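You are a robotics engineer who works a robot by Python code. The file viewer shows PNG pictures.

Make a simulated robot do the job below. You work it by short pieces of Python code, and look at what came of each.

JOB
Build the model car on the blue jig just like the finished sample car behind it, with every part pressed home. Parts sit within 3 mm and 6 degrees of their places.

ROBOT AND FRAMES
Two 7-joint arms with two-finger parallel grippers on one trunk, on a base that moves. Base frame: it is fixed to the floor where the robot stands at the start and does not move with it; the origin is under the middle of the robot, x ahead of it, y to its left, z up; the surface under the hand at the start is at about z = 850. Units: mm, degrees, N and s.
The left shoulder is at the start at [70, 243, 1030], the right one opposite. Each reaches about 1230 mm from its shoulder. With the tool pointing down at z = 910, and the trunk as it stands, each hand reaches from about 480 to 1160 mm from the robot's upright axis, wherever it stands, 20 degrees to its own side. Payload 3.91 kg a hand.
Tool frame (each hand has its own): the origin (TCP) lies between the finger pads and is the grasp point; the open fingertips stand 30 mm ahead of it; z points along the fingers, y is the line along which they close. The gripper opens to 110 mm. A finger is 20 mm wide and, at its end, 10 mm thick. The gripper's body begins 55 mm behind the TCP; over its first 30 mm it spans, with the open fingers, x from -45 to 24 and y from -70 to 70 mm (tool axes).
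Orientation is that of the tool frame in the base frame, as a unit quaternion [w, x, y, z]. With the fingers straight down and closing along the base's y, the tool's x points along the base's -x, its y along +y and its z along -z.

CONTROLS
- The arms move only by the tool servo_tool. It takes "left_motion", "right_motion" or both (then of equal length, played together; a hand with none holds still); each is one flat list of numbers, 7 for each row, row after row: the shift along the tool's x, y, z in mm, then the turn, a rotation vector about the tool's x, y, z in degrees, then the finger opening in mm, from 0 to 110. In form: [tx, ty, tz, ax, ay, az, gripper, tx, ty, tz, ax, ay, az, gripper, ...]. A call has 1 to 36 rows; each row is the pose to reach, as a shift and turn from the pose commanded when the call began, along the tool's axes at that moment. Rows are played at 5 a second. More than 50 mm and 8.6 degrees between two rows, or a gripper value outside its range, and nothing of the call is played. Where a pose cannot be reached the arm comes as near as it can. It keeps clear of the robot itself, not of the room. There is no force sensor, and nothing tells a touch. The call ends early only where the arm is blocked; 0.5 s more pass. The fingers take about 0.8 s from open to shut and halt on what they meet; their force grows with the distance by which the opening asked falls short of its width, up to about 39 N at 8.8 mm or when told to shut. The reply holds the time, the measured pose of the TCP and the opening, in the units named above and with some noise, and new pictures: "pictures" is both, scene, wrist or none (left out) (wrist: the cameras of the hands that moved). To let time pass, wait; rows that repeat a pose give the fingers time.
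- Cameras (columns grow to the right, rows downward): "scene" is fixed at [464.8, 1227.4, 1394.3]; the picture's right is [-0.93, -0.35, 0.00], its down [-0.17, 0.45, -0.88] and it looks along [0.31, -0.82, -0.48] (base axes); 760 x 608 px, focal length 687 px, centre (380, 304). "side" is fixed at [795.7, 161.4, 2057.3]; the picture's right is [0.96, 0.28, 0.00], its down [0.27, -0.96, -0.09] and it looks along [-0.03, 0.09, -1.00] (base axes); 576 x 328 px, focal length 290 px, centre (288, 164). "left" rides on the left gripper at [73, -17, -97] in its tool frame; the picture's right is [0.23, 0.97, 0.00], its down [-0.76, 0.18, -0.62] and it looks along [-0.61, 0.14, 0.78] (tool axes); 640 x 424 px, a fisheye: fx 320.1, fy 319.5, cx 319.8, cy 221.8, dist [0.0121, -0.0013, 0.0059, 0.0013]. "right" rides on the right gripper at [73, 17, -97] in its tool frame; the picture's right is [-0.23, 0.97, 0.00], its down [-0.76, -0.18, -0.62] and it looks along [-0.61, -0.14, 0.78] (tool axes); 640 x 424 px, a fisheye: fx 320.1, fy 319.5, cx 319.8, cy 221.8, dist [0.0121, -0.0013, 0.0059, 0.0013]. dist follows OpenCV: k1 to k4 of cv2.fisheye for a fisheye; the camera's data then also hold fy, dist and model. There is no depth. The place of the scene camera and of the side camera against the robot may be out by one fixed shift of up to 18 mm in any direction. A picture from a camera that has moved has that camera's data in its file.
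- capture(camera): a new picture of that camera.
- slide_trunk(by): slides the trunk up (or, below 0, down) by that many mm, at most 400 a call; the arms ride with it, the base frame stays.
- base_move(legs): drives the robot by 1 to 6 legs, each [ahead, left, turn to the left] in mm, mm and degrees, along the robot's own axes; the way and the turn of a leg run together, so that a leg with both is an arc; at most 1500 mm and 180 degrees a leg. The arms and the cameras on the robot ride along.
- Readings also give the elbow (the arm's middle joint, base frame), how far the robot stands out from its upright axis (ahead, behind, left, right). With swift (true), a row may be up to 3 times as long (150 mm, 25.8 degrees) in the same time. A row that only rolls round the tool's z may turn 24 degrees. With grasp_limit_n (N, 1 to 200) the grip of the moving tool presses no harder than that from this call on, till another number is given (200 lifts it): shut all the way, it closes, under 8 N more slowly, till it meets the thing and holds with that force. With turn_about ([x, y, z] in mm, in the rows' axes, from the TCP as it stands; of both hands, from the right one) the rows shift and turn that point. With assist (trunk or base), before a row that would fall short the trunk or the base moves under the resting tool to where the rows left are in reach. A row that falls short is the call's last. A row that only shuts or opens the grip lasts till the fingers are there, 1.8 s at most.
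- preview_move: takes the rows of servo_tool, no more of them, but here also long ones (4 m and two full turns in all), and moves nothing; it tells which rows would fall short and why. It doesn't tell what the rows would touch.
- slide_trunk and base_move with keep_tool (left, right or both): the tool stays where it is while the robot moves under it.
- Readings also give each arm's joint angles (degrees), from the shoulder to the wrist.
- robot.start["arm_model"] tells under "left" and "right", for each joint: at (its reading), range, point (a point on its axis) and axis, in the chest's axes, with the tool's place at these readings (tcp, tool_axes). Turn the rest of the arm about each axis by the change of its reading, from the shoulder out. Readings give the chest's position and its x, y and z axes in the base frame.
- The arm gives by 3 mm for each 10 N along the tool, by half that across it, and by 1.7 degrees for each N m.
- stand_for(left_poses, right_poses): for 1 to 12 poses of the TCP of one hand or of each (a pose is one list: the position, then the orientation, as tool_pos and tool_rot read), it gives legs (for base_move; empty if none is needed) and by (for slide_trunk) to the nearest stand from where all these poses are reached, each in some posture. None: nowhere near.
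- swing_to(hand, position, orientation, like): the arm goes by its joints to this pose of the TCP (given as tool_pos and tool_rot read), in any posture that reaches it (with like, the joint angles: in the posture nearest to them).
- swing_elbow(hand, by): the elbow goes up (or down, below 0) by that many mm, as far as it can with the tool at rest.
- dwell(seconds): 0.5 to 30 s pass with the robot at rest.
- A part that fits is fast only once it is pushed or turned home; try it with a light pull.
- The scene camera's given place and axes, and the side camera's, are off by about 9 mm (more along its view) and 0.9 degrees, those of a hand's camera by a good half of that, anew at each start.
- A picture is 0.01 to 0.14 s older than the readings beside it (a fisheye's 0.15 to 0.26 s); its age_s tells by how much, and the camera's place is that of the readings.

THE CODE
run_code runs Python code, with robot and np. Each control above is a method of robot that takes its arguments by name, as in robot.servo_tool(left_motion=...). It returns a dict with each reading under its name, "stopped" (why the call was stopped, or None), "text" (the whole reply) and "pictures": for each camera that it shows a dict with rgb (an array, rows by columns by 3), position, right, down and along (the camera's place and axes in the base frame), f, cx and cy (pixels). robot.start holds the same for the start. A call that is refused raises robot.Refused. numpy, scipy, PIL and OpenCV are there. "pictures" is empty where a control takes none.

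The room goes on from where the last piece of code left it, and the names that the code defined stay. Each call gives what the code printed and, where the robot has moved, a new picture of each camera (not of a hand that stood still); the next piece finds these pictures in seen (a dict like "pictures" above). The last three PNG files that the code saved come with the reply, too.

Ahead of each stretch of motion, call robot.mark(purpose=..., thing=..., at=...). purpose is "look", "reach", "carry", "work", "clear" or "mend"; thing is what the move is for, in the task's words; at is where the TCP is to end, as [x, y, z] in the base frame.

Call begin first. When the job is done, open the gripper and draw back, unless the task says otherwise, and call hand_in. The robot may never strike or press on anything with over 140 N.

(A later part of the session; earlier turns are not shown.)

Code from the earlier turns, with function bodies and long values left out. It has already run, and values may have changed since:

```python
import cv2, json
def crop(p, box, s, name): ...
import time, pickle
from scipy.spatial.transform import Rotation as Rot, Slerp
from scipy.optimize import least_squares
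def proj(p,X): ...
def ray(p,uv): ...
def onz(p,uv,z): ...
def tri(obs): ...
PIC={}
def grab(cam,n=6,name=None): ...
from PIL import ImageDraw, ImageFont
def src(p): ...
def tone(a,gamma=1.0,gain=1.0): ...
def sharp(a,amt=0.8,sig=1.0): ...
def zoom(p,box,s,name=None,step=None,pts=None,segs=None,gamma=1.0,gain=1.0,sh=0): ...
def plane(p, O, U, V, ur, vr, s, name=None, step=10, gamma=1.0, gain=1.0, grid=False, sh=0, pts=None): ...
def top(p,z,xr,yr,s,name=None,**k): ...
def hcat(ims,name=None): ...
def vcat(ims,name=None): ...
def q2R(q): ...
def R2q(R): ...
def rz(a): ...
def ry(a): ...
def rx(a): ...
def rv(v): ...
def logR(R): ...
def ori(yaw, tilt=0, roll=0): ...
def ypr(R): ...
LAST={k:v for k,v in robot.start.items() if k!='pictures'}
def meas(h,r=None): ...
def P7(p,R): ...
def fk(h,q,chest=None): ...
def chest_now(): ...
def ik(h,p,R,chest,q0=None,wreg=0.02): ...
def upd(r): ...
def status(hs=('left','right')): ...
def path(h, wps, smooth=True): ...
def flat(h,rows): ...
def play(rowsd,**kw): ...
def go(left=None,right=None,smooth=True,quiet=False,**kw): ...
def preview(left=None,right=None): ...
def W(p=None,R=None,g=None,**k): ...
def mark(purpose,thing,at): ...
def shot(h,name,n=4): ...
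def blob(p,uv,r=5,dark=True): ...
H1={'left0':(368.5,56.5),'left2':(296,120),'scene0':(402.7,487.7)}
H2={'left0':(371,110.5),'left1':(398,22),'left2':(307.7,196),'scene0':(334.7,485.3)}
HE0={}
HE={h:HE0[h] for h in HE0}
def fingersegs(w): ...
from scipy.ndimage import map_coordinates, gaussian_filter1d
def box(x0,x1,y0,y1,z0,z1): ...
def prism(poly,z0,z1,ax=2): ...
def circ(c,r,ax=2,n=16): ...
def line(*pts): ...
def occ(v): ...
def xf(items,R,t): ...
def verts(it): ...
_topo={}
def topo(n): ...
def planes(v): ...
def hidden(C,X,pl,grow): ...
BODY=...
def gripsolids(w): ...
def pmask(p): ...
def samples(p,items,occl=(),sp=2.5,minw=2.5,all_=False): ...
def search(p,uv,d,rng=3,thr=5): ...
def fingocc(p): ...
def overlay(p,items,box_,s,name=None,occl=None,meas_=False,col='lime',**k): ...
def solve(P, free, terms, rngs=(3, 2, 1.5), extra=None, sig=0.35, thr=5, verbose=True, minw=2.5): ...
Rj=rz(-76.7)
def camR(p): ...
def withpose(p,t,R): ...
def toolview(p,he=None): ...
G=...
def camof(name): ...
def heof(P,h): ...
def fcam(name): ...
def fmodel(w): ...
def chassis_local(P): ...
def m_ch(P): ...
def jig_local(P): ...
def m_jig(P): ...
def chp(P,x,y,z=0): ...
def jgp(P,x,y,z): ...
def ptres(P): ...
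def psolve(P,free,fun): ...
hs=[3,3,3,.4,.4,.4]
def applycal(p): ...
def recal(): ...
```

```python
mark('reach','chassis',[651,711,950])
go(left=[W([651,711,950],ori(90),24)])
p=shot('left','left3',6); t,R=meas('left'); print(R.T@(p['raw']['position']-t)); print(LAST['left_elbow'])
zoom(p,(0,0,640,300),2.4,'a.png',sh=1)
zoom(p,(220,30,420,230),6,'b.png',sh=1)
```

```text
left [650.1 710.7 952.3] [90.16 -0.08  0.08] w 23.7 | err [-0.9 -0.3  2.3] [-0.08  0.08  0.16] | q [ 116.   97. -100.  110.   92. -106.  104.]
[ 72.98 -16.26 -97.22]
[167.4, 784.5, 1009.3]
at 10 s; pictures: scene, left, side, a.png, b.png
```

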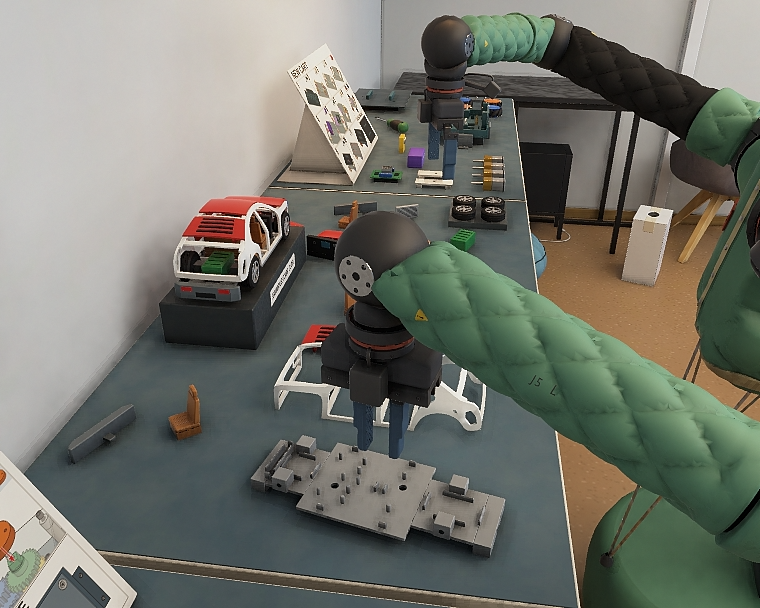

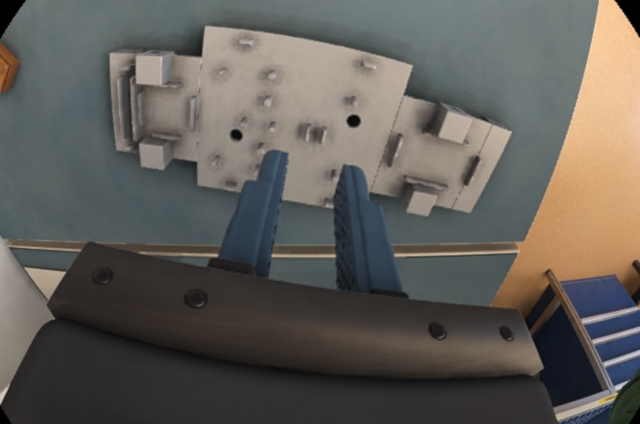

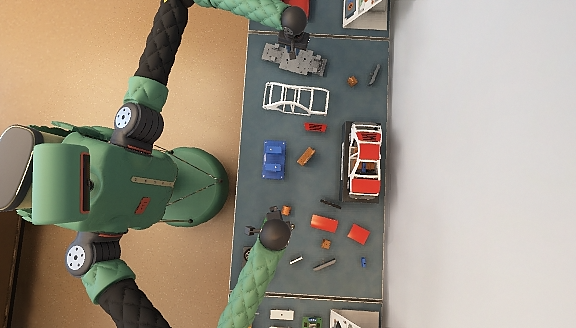

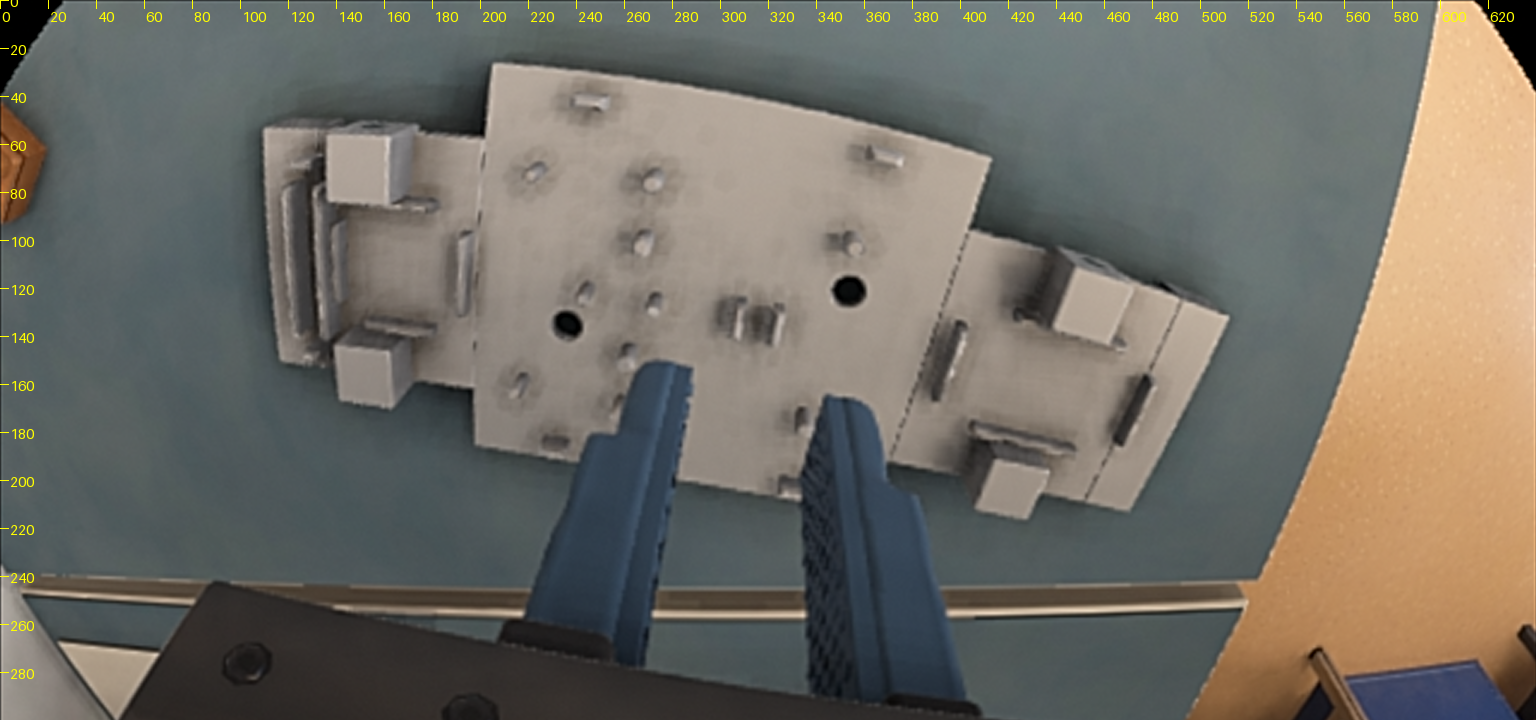

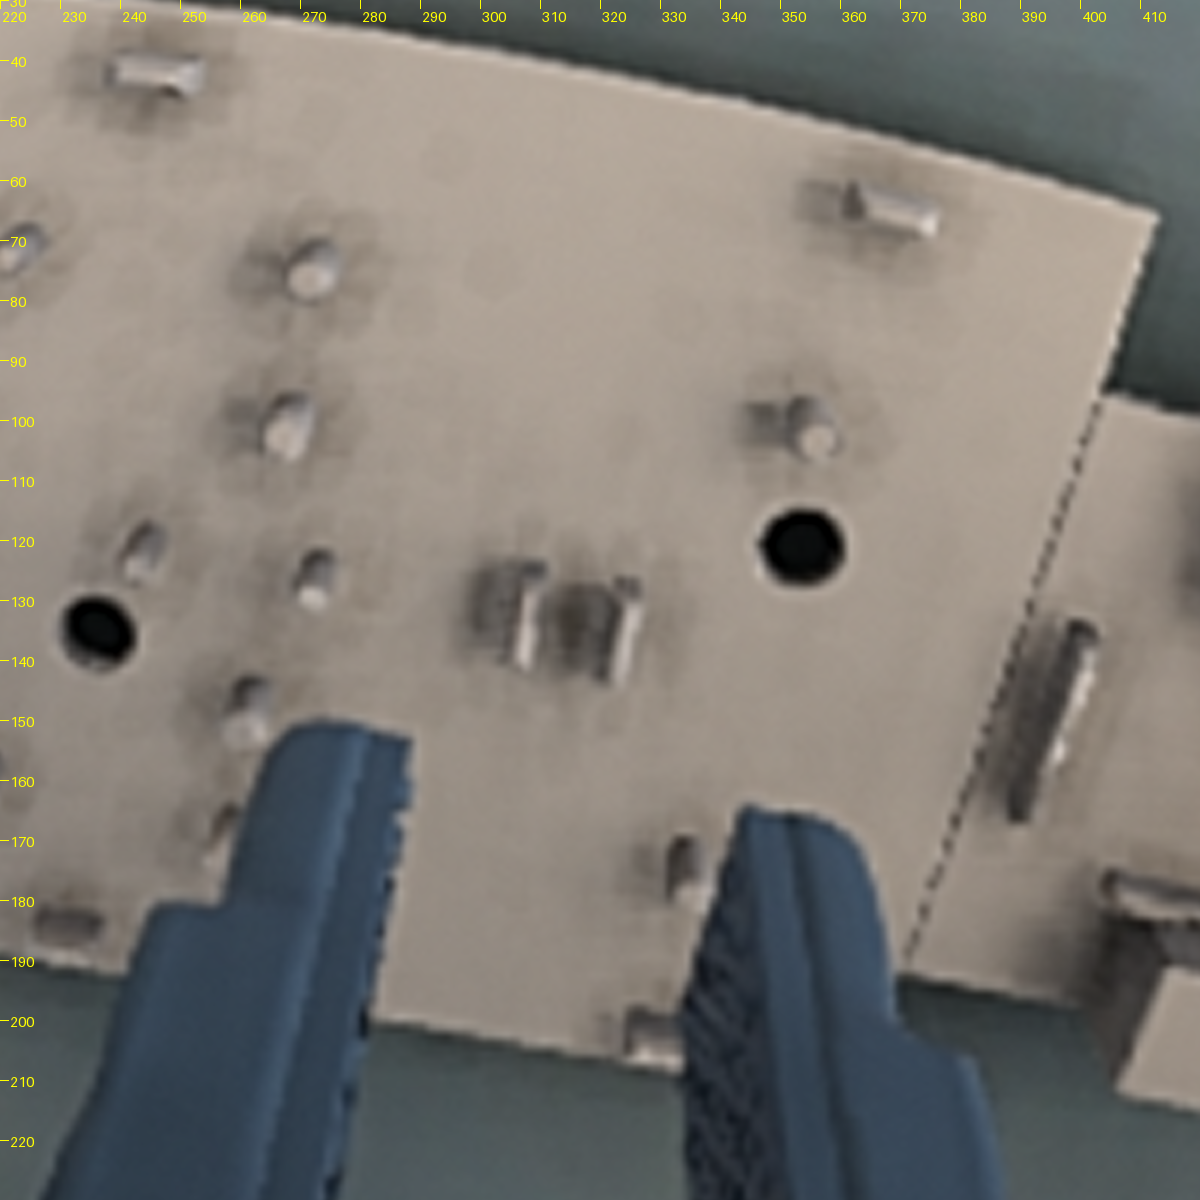

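```python
G['chs']=np.array([61.4,55.7,35.5,14.,129,90.7,9,38.5,20.8,12.5,35.7,12,4.2,3.5,112,146,94.5,127])
def chassis_local(P):
    a,b,c,H,L,ax,bw,bo,bi,bh,hx,hy,hr,t,e,L2,ax2,e2=P['chs']
    s=[box(-a,a,-b,b,-t,0),box(a,e,-c,c,-t,0),box(-e2,-a,-c,c,-t,0),box(e,L,-c,c,-H,0),box(-L2,-e2,-c,c,-H,0)]
    for x in(ax,-ax2):
        for sy in(-1,1): s.append(box(x-bw,x+bw,sy*bi,sy*bo,-t,bh))
    s+=[occ(box(99,122,-31,31,0,9)),occ(box(72,100,15,20,0,6)),occ(box(72,100,-20,-15,0,6)),occ(box(-114,-78,16,20,0,6)),occ(box(-114,-78,-20,-16,0,6)),occ(box(-129,-124,-12,12,0,6)),occ(box(-68,-60,-12,12,0,6)),occ(box(60,68,-12,12,0,6))]
    return s+[circ([hx,hy,0],hr),circ([-hx,-hy,0],hr)]
G['tz']=np.array([849.]); G['jigs']=np.array([79,44,7.5,22.5,49.5,29,47,70.9,36.])
CF={}
def cf_(k):
    if k not in CF: CF[k]=camof(k)
    return CF[k]
terms=[('ch'+k,cf_(k),m_ch,True) for k in('left0','left1','left2','left3','scene0')]+[('jig'+k,cf_(k),m_jig,True) for k in('left0','left1','right2','scene0')]
terms+=[('f'+k,fcam(k),fmodel(PIC[k]['w']),False) for k in('left0','left1','left2','left3','right0','right1','right2')]
vs=[.8,.8,.8,.1,.1,.1]
free={'D_left':(hs,0),'D_right':(hs,0),'D_scene':([10,10,15,.7,.7,.7],0),'N_left':(.7,0),'N_right':(.7,0),'tz':(3,850),'ch':10,'chs':1.5,'jig':10,'jigs':2,'fing':([.3,.3,.3,.01],[10,30,0,0])}
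for k in('left0','left1','left2','left3','right2'): G['v_'+k]=np.zeros(6); free['v_'+k]=(vs,0)
t=time.time(); solve(G,free,terms,rngs=(4,2.5,1.5)); print(time.time()-t)
recal()
overlay(PIC['left3'],m_ch(G),None,1500,'a.png')
hcat([overlay(PIC[k],m_jig(G),None,480) for k in('left0','right2','scene0')],'b.png')
overlay(PIC['scene0'],m_ch(G),None,1400,'c.png')
```

```text
chleft0:299/0.24 chleft1:137/0.18 chleft2:382/0.20 chleft3:448/0.25 chscene0:264/0.20 jigleft0:175/0.32 jigleft1:83/0.47 jigright2:237/0.23 jigscene0:128/0.30 fleft0:161/0.33 fleft1:171/0.29 fleft2:168/0.33 fleft3:171/0.66 fright0:181/0.32 fright1:181/0.22 fright2:179/0.25
   D_left [ 4.12  1.39 -1.13 -0.31  0.13  0.22] +- [0.5  0.6  0.62 0.06 0.05 0.04]
   D_right [ 3.32 -1.2  -3.24  0.22 -0.03 -0.86] +- [0.69 0.67 0.67 0.08 0.08 0.05]
   D_scene [ 14.36  -3.57 -18.06   0.22   0.44   0.68] +- [1.45 1.56 1.83 0.09 0.09 0.08]
   N_left [-1.28 -0.16  0.07] +- [0.48 0.48 0.62]
   N_right [ 1.15  0.4  -0.34] +- [0.61 0.65 0.63]
   tz [850.5] +- [1.08]
   ch [662.76 712.02   0.89] +- [0.56 0.59 0.07]
   chs [ 61.06  55.78  36.22  12.43 127.14  89.47   8.86  38.04  20.21  14.01  35.22  11.86   3.88   3.09 112.44 146.24  94.99 127.33] +- [0.15 0.14 0.1  0.68 0.33 0.24 0.06 0.12 0.09 0.14 0.19 0.13 0.1  0.36 0.45 0.38 0.24 0.31]
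   jig [696.41 275.4  -76.77] +- [0.65 0.75 0.11]
   jigs [78.63 44.89  7.05 21.57 49.55 29.47 46.12 70.9  36.  ] +- [0.59 0.12 0.92 0.14 0.17 0.15 0.9  2.   2.  ]
   fing [ 9.61 30.05  0.41  0.  ] +- [0.02 0.3  0.04 0.01]
   v_left0 [ 0.2   0.07  0.32 -0.06 -0.04  0.01] +- [0.56 0.53 0.5  0.07 0.08 0.06]
   v_left1 [-0.2   0.38  0.7  -0.06  0.02 -0.05] +- [0.58 0.55 0.56 0.07 0.09 0.06]
   v_left2 [-0.96 -0.17 -0.52 -0.02  0.01  0.09] +- [0.53 0.52 0.46 0.09 0.08 0.06]
   v_left3 [-0.23 -0.75 -0.28  0.02  0.06 -0.35] +- [0.63 0.63 0.49 0.08 0.07 0.06]
   v_right2 [ 1.3   0.46 -0.3  -0.08 -0.1   0.  ] +- [0.68 0.76 0.71 0.09 0.09 0.09]
17.62021017074585
at 10 s; pictures: a.png, b.png, c.png
```

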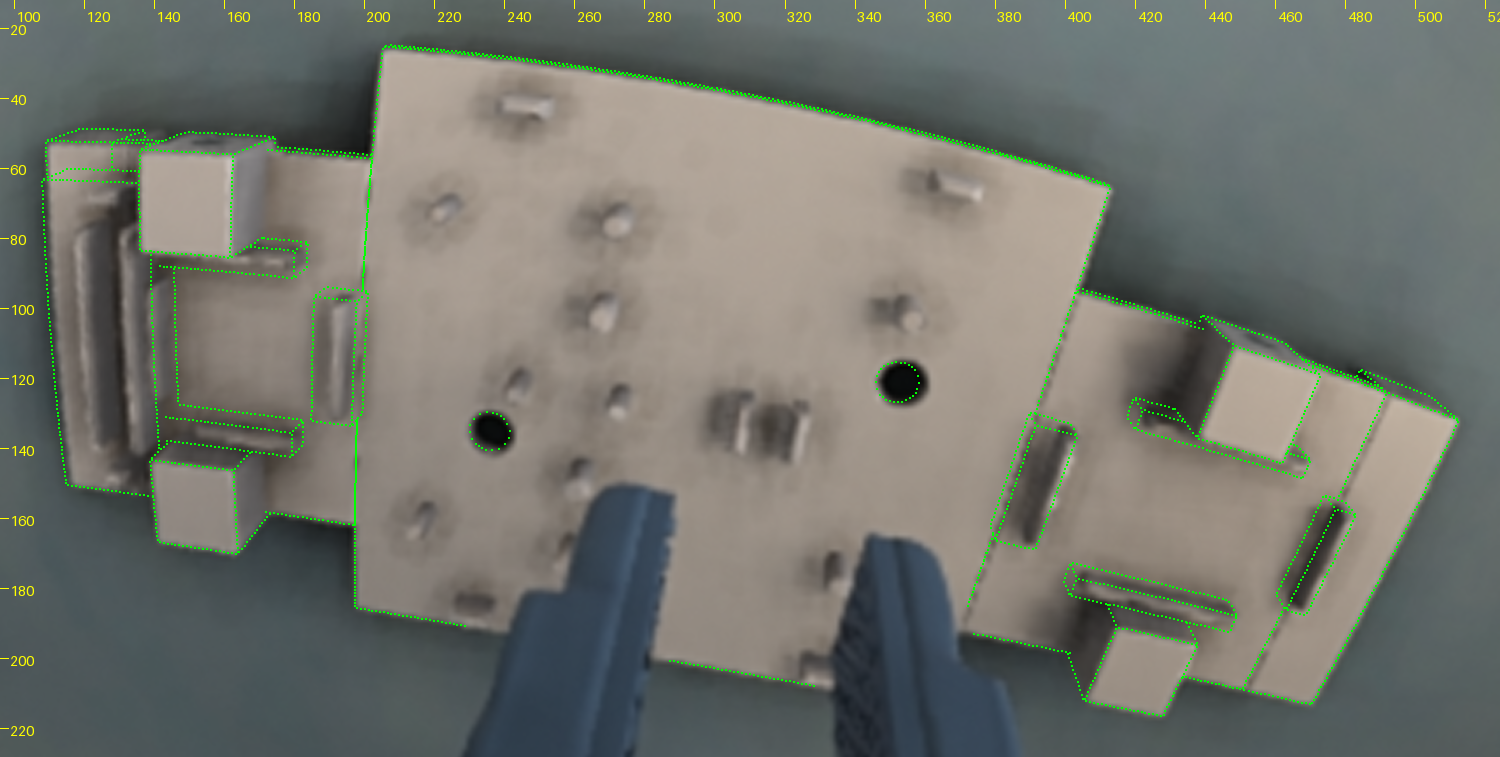

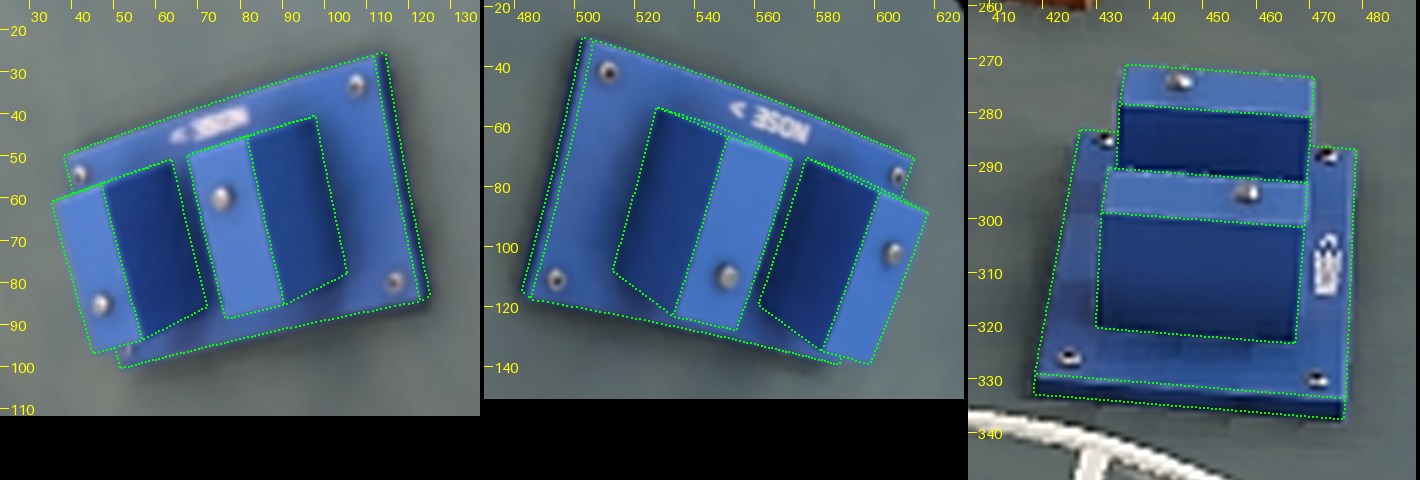

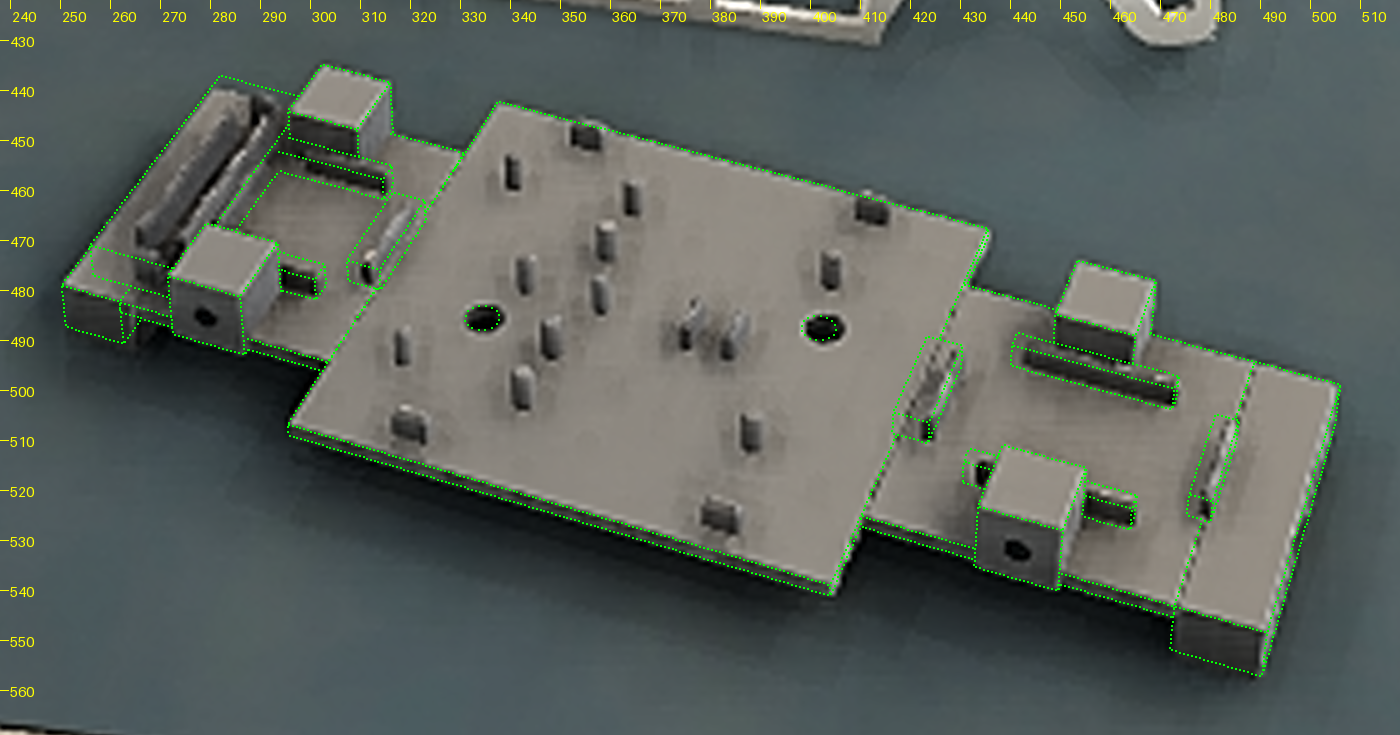

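```python
def chplane(k,z,xr,yr,s,**kw):
    R=rz(G['ch'][2]); return plane(PIC[k],chp(G,0,0,z),R[:,0],R[:,1],xr,yr,s,**kw)
vcat([chplane('left3',0,(-45,65),(-58,40),7.5,sh=1,grid=True)],'a.png')
chplane('scene0',0,(-65,65),(-62,60),8,grid=True).save('b.png')
q=toolview(PIC['left3']); hcat([overlay(q,fmodel(23.7)(G),(230,140,390,290),4.6,occl=[],gamma=.6),overlay(toolview(PIC['left2']),fmodel(109.8)(G),(100,130,230,280),4.6,occl=[],gamma=.6)],'c.png')
print(HE)
```

```text
{'left': (array([ 73.28, -13.27, -98.68]), array([[ 0.23,  0.97,  0.  ],
       [-0.76,  0.18, -0.62],
       [-0.6 ,  0.14,  0.79]])), 'right': (array([ 77.28,  21.51, -99.13]), array([[-0.24,  0.97, -0.01],
       [-0.76, -0.19, -0.63],
       [-0.61, -0.14,  0.78]]))}
at 10 s; pictures: a.png, b.png, c.png
```

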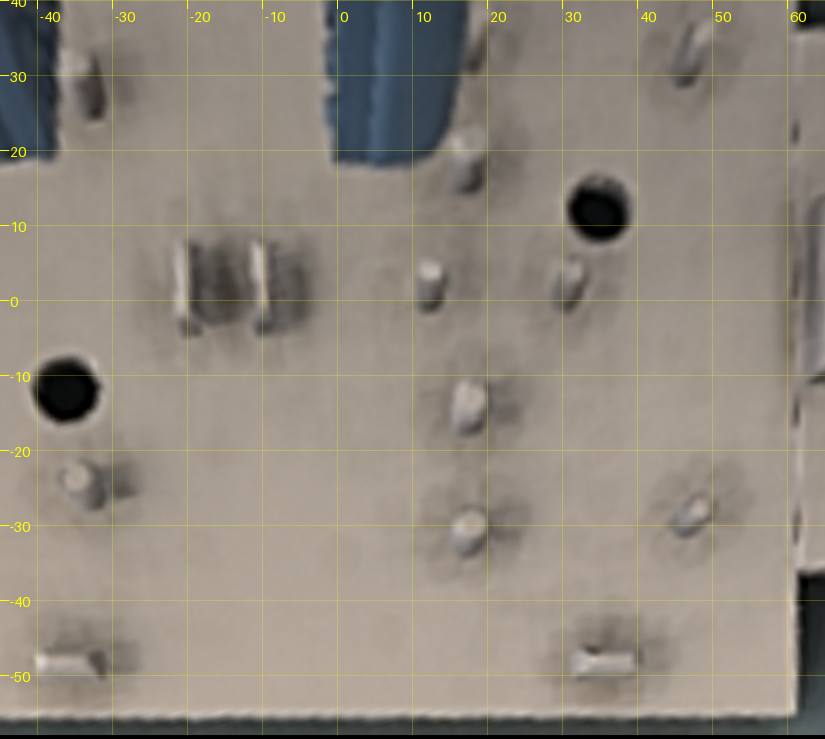

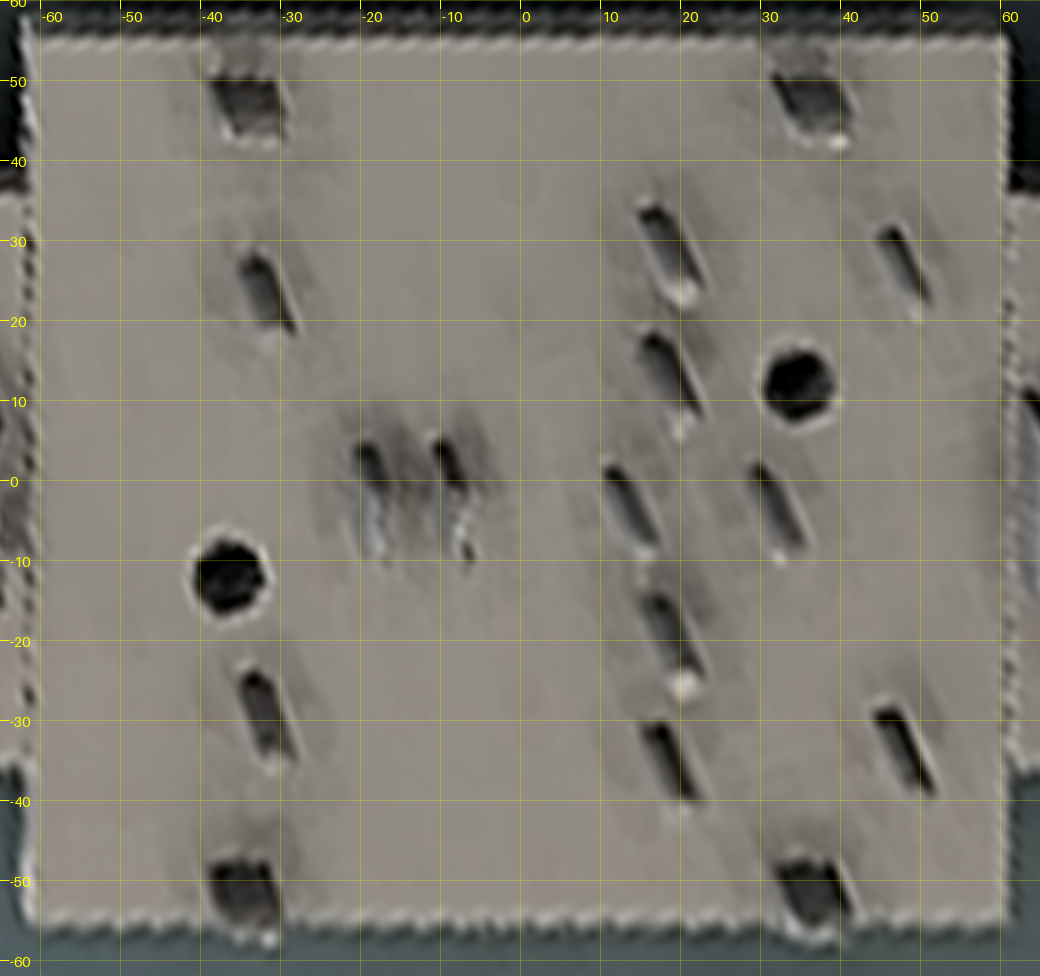

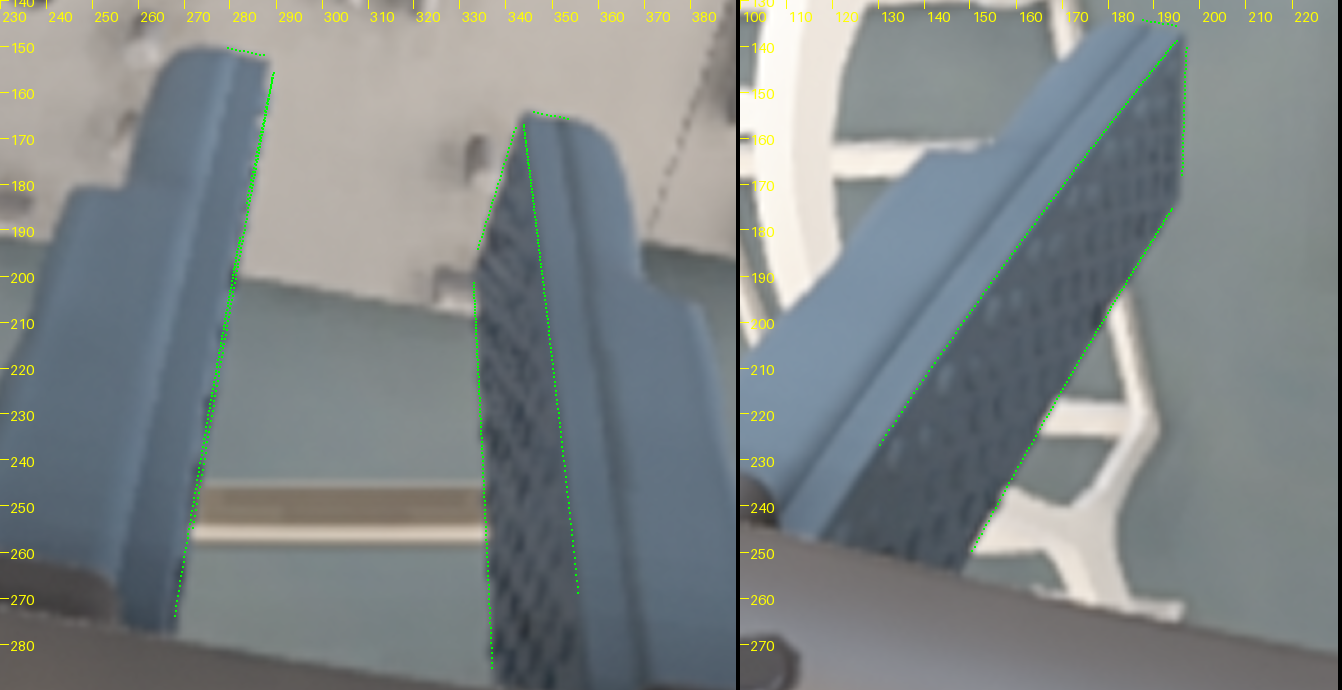

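```python
def vis(name):
    p=PIC[name]; t,R=HE[p['cam']]; Rt=camR(p).T@R; return p['position']-Rt@t,Rt
OFF={'left':(np.zeros(3),np.eye(3)),'right':(np.zeros(3),np.eye(3))}
def setoff(name):
    p=PIC[name]; t,R=vis(name); OFF[p['cam']]=(p['cmd'][0]-t,p['cmd'][1]@R.T)
    print('vis',name,t,ypr(R),'cmd-vis',OFF[p['cam']][0],logR(OFF[p['cam']][1]),'read-vis',p['tp']-t,logR(p['tR']@R.T))
def V(h,p=None,R=None,g=None,**k):
    return W(None if p is None else np.array(p,float)+OFF[h][0],None if R is None else OFF[h][1]@R,g,**k)
for k in('left0','left1','left2','right2'): print(k,PIC[k]['tp']-vis(k)[0],logR(PIC[k]['tR']@vis(k)[1].T))
setoff('left3')
tg=chp(G,-14.75,0,30.6); Rg=ori(90+G['ch'][2]); print(tg)
mark('reach','chassis',tg)
go(left=[V('left',tg+[0,0,20],Rg,24,v=20),V('left',tg,Rg,24,v=8)])
p=shot('left','left4',4)
def loc(name,models,rngs=(4,2,1.2),vs=(1.5,1.5,1.5,.3,.3,.3),init=None,verbose=True,occl=None):
    G['v_'+name]=np.array(init if init is not None else G.get('v_'+name,np.zeros(6)),float)
    cf=cf_(name); oc=True if occl is None else fingocc(PIC[name])+occl
    solve(G,{'v_'+name:(vs,0)},[(name,cf,m,oc) for m in models],rngs,verbose=verbose); applycal(PIC[name]); setoff(name)
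loc('left4',[m_ch])
t,R=vis('left4'); print('tcp in chassis',rz(G['ch'][2]).T@(t-chp(G,0,0,0)))
overlay(p,m_ch(G),(30,0,610,300),2.6,'a.png')
```

```text
left0 [ 2.45  0.77 -0.14] [ 0.05 -0.   -0.  ]
left1 [ 1.2  -2.03 -0.86] [-0.    0.03  0.07]
left2 [ 2.44 -1.51 -0.26] [ 0.09 -0.01 -0.11]
right2 [-1.01 -2.36  1.36] [ 0.02  0.1  -0.05]
vis left3 [649.09 709.94 952.45] [89.71  0.07  0.03] cmd-vis [ 1.91  1.06 -2.45] [-0.07 -0.03  0.29] read-vis [ 1.01  0.76 -0.15] [-0.15  0.05  0.46]
[648.01 711.79 893.53]
left [648.7 713.6 894.2] [91.13  0.08 -0.24] w 23.7 | err [-1.22  0.75  3.11] [ 0.15 -0.21 -0.05] | q [ 117.   99. -107.  112.   89. -100.  104.]
left4:584/0.29
   v_left4 [ 0.02 -0.8   1.06  0.12  0.12  0.01] +- [0.06 0.05 0.04 0.06 0.04 0.02]
vis left4 [647.08 713.02 895.9 ] [91.16  0.15 -0.16] cmd-vis [ 2.84 -0.17 -4.81] [-0.23  0.13  0.02] read-vis [ 1.62  0.58 -1.7 ] [-0.07 -0.08 -0.02]
tcp in chassis [-15.66   1.24  32.97]
at 11 s; pictures: scene, left, side, a.png
```

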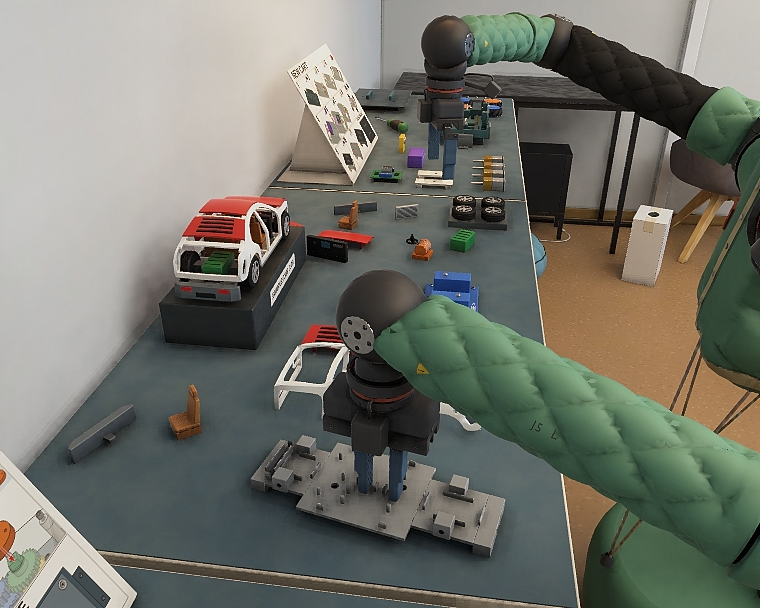

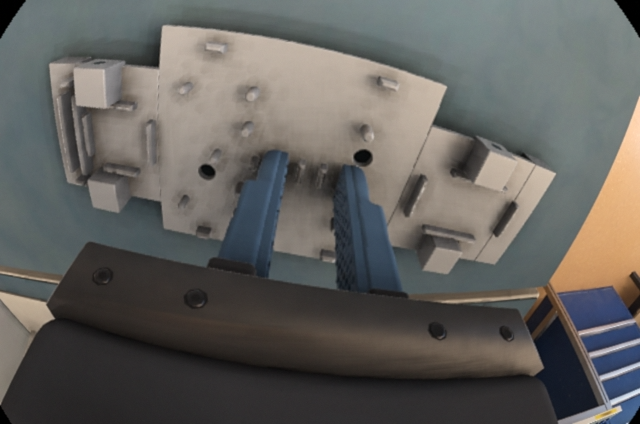

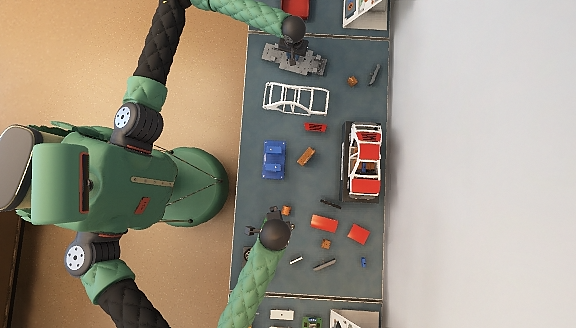

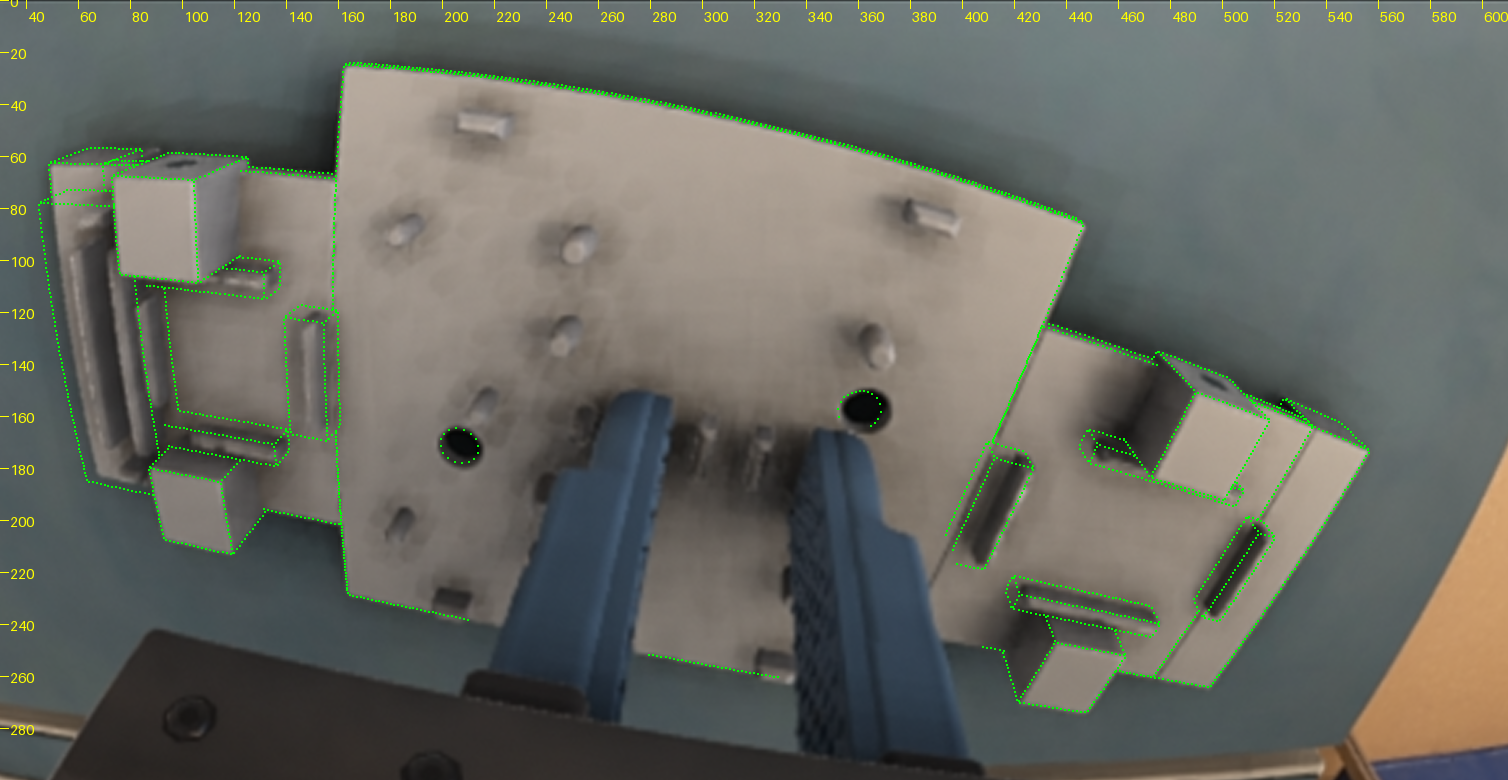

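```python
G['chs']=np.r_[G['chs'],-0.7]
def chassis_local(P):
    a,b,c,H,L,ax,bw,bo,bi,bh,hx,hy,hr,t,e,L2,ax2,e2,h0=P['chs']
    s=[box(-a,a,-b,b,-t,0),box(a,e,-c,c,-t,0),box(-e2,-a,-c,c,-t,0),box(e,L,-c,c,-H,0),box(-L2,-e2,-c,c,-H,0)]
    for x in(ax,-ax2):
        for sy in(-1,1): s.append(box(x-bw,x+bw,sy*bi,sy*bo,-t,bh))
    s+=[occ(box(99,119,-31,31,0,8)),occ(box(72,100,15,20,0,6)),occ(box(72,100,-20,-15,0,6)),occ(box(-114,-78,16,20,0,6)),occ(box(-114,-78,-20,-16,0,6)),occ(box(-129,-124,-12,12,0,6)),occ(box(-68,-60,-12,12,0,6)),occ(box(60,68,-12,12,0,6))]
    return s+[circ([h0+hx,hy,0],hr),circ([h0-hx,-hy,0],hr)]
G['chs'][10]=35.7
terms+=[('chleft4',cf_('left4'),m_ch,True)]
vs=[.8,.8,.8,.2,.2,.25]
for k in('left0','left1','left2','left3','left4','right2'): free['v_'+k]=(vs,0)
solve(G,free,terms,rngs=(2,1.3)); recal(); setoff('left3'); setoff('left4')
t,R=vis('left4'); print('tcp in chassis',rz(G['ch'][2]).T@(t-chp(G,0,0,0)),HE['left'][0])
def fshot(cam,name,n=4):
    p=grab(cam,n,name); p['raw']={a:np.array(p[a]) for a in['position','right','down','along']}; applycal(p); return p
s=fshot('scene','scene4')
overlay(s,xf(gripsolids(23.7),R,t),(340,440,430,515),12,'a.png',gamma=.7)
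zoom(s,(340,440,430,515),12,'b.png',gamma=.7)
```

```text
chleft0:299/0.26 chleft1:137/0.18 chleft2:383/0.22 chleft3:491/0.21 chscene0:283/0.16 jigleft0:171/0.30 jigleft1:24/0.69 jigright2:267/0.20 jigscene0:173/0.54 fleft0:158/0.32 fleft1:171/0.30 fleft2:167/0.33 fleft3:170/0.53 fright0:181/0.32 fright1:181/0.22 fright2:179/0.24 chleft4:601/0.25
   D_left [ 4.13  1.17 -0.91 -0.29  0.08  0.25] +- [0.46 0.58 0.6  0.07 0.05 0.04]
   D_right [ 3.08 -1.15 -3.85  0.18 -0.03 -0.86] +- [0.69 0.69 0.68 0.08 0.08 0.05]
   D_scene [ 13.15  -3.61 -16.78   0.26   0.35   0.61] +- [1.56 1.46 1.67 0.08 0.1  0.08]
   N_left [-1.28 -0.3  -0.25] +- [0.44 0.45 0.62]
   N_right [0.73 0.55 0.02] +- [0.64 0.65 0.63]
   tz [849.81] +- [0.94]
   ch [663.01 712.26   0.75] +- [0.52 0.52 0.1 ]
   chs [ 60.98  55.62  36.08  13.15 126.72  89.28   8.82  37.92  20.14  13.89  35.61  12.07   4.21   3.21 112.26 145.86  95.02 127.14  -0.9 ] +- [0.14 0.13 0.09 0.45 0.29 0.21 0.04 0.09 0.07 0.1  0.11 0.09 0.06 0.25 0.42 0.35 0.22 0.29 0.09]
   jig [695.97 275.36 -76.85] +- [0.74 0.75 0.14]
   jigs [78.18 45.09  6.09 21.59 49.58 29.66 45.58 70.9  36.  ] +- [0.37 0.12 0.59 0.15 0.18 0.16 0.56 2.   2.  ]
   fing [ 9.61 30.04  0.44  0.  ] +- [0.02 0.3  0.04 0.01]
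   v_left0 [-0.05  0.33 -0.15 -0.07 -0.08 -0.15] +- [0.64 0.58 0.5  0.09 0.12 0.09]
   v_left1 [-0.12  0.33  0.1  -0.05  0.05 -0.14] +- [0.67 0.61 0.56 0.1  0.14 0.1 ]
   v_left2 [-0.75  0.13 -0.98 -0.05 -0.06 -0.09] +- [0.57 0.57 0.42 0.14 0.11 0.1 ]
   v_left3 [-0.23 -0.43 -0.29  0.02 -0.09 -0.63] +- [0.51 0.5  0.4  0.11 0.08 0.1 ]
   v_right2 [ 0.9  -0.    0.19 -0.28 -0.22 -0.04] +- [0.72 0.76 0.72 0.14 0.16 0.15]
   v_left4 [ 0.33 -0.36  1.1   0.06  0.08 -0.18] +- [0.51 0.5  0.45 0.09 0.06 0.1 ]
vis left3 [648.95 710.27 952.11] [89.43  0.07 -0.12] cmd-vis [ 2.05  0.73 -2.11] [-0.07  0.12  0.57] read-vis [1.15 0.43 0.19] [-0.15  0.2   0.74]
vis left4 [647.25 713.46 895.61] [90.96  0.09 -0.2 ] cmd-vis [ 2.67 -0.61 -4.53] [-0.17  0.16  0.22] read-vis [ 1.45  0.14 -1.41] [-0.01 -0.05  0.17]
tcp in chassis [-15.74   1.41  32.65] [ 73.32 -13.4  -98.69]
at 11 s; pictures: a.png, b.png
```

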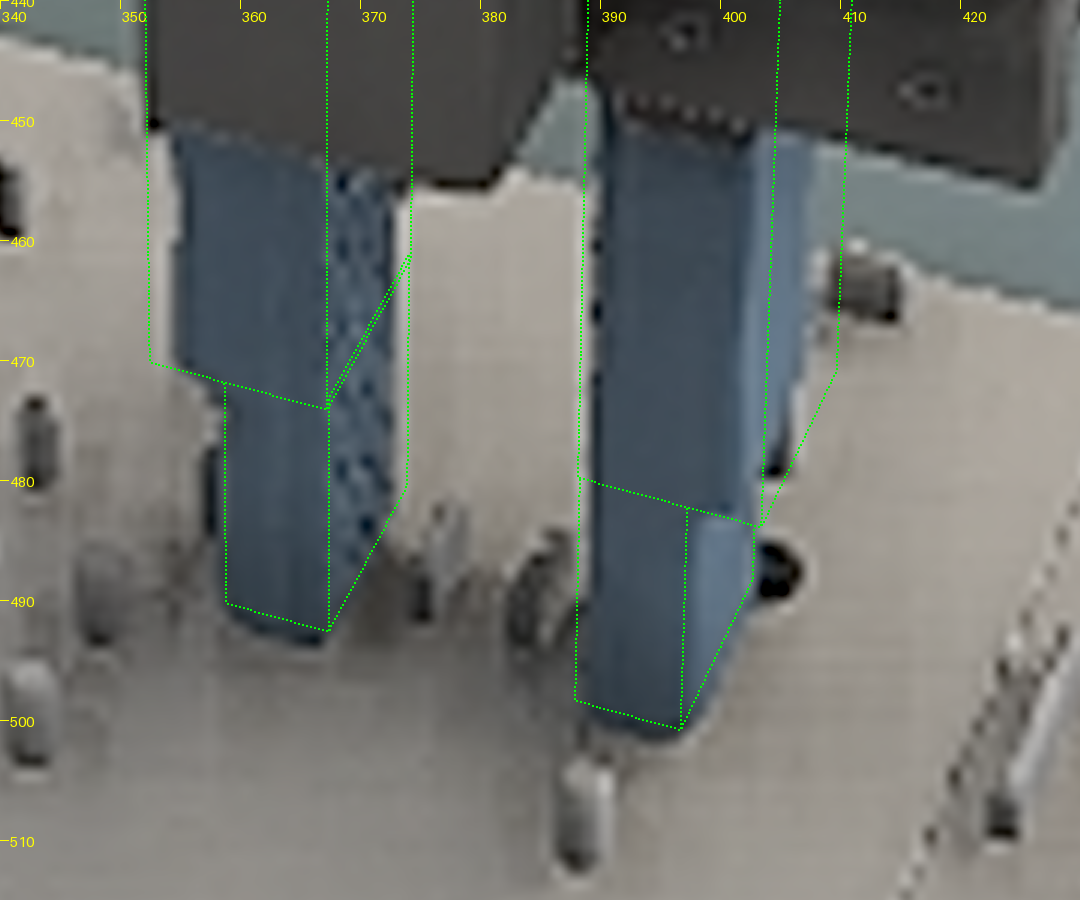

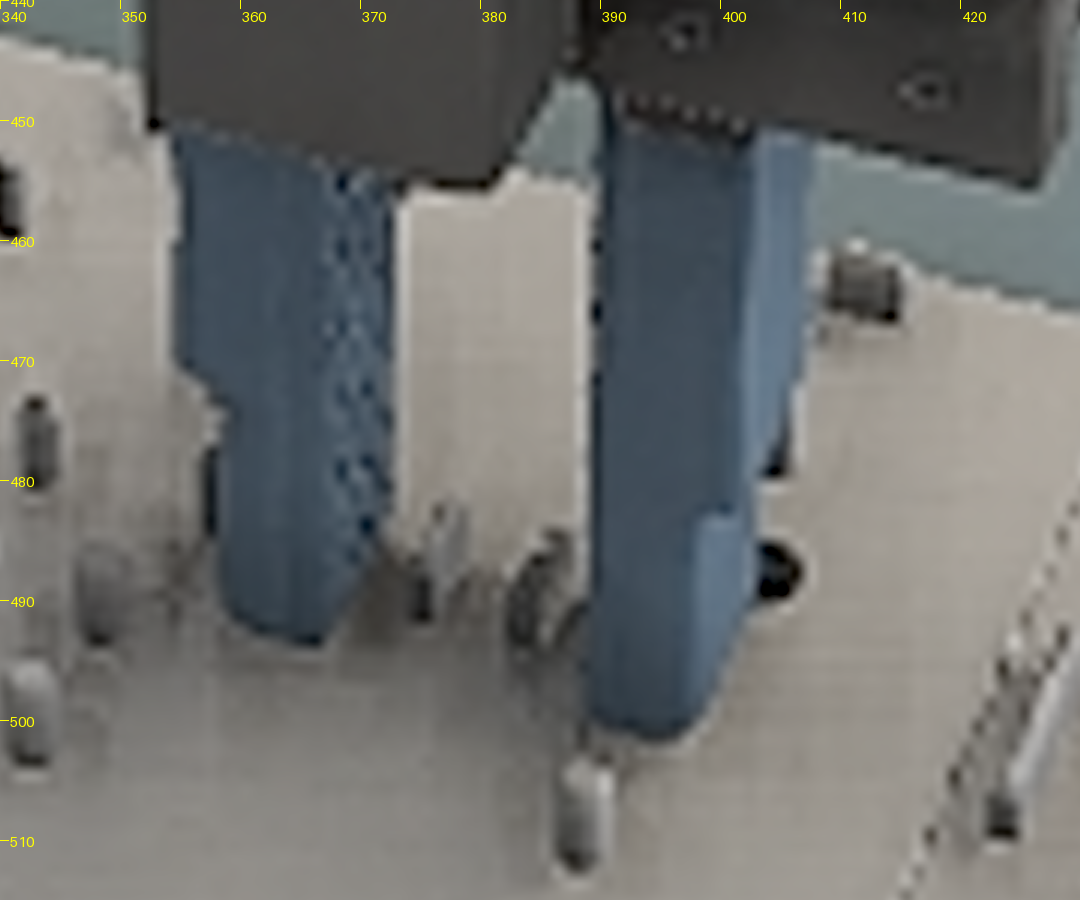

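```python
def settle(t=.5): upd(robot.dwell(seconds=t))
settle(); status(['left'])
p=shot('left','left5',4); print(p['age_s'],PIC['left4']['age_s'],p['raw']['position']-PIC['left4']['raw']['position'])
loc('left5',[m_ch])
t,R=vis('left5'); print('tcp in chassis',rz(G['ch'][2]).T@(t-chp(G,0,0,0)))
```

```text
left [648.8 713.6 894.2] [91.13  0.08 -0.08] w 24.1 | err [-1.12  0.75  3.11] [ 0.15 -0.05 -0.05] | q [ 117.   99. -107.  112.   89. -101.  104.]
0.222 0.213 [0.1 0.1 0. ]
left5:586/0.23
   v_left5 [ 0.55 -0.44  0.38  0.14  0.02 -0.19] +- [0.06 0.05 0.04 0.06 0.04 0.02]
vis left5 [647.45 713.46 894.89] [90.95  0.15 -0.19] cmd-vis [ 2.47 -0.61 -3.8 ] [-0.22  0.15  0.24] read-vis [ 1.35  0.14 -0.69] [-0.07  0.1   0.19]
tcp in chassis [-15.54   1.4   31.92]
at 12 s; pictures: scene, side
```

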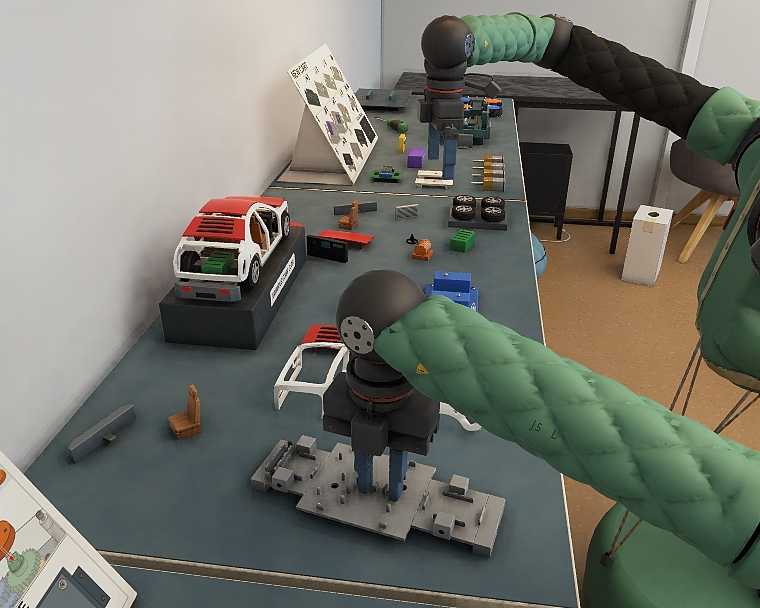

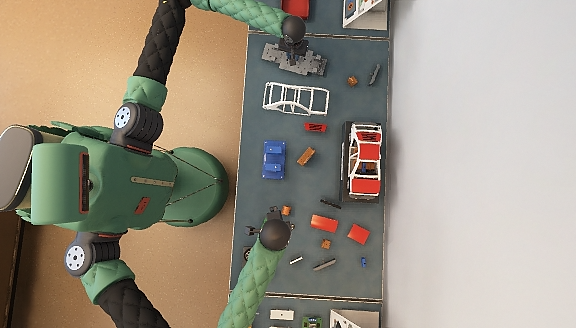

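```python
tg=chp(G,-14.75,0.5,30.5); Rg=ori(90+G['ch'][2])
mark('reach','chassis',tg)
go(left=[V('left',tg,Rg,20)],quiet=True)
go(left=[W(g=0)],grasp_limit_n=30)
mark('carry','chassis',tg+[0,0,25])
go(left=[V('left',tg+[0,0,25],Rg,v=9)]); settle()
p=shot('left','left6',4)
def held(name,local,R0,t0,key,sig=(2,2,2,1.5,1.5,1.5),rngs=(4,2,1.2),verbose=True,extra=None):
    # pose of a held part in the tool frame
    p=PIC[name]; q=toolview(p); G[key]=np.zeros(6)
    def mf(P): return xf(local(P),rv(P[key][3:])@R0,t0+P[key][:3])
    solve(G,{key:(sig,0)},[(name,lambda P:q,mf,True)],rngs,verbose=verbose,extra=extra)
    return rv(G[key][3:])@R0,t0+G[key][:3]
Rc=rz(G['ch'][2]); R0=Rg.T@Rc; t0=Rg.T@(chp(G,0,0,0)-tg)
Rh,th=held('left6',chassis_local,R0,t0,'h'); print(th,t0)
overlay(toolview(p),xf(chassis_local(G),Rh,th),(30,0,610,300),2.6,'a.png')
```

```text
left [649.4 711.8 895.3] [91.13 -0.    0.  ] w 12.4 | err [-1.33 -0.16  5.64] [ 0.22 -0.15  0.15] | q [ 117.   99. -107.  111.   90. -100.  104.]
left [650.7 712.1 917.2] [90.97 -0.08  0.08] w 12.3 | err [-0.03  0.14  2.54] [ 0.14 -0.07 -0.01] | q [ 118.   98. -105.  111.   90. -103.  104.]
left6:622/0.24
   h [ 0.62 -0.09  1.43 -0.08  0.1   0.13] +- [0.04 0.04 0.04 0.04 0.06 0.02]
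[  1.12 -14.84  31.93] [  0.5  -14.75  30.5 ]
at 15 s; pictures: scene, left, side, a.png
```

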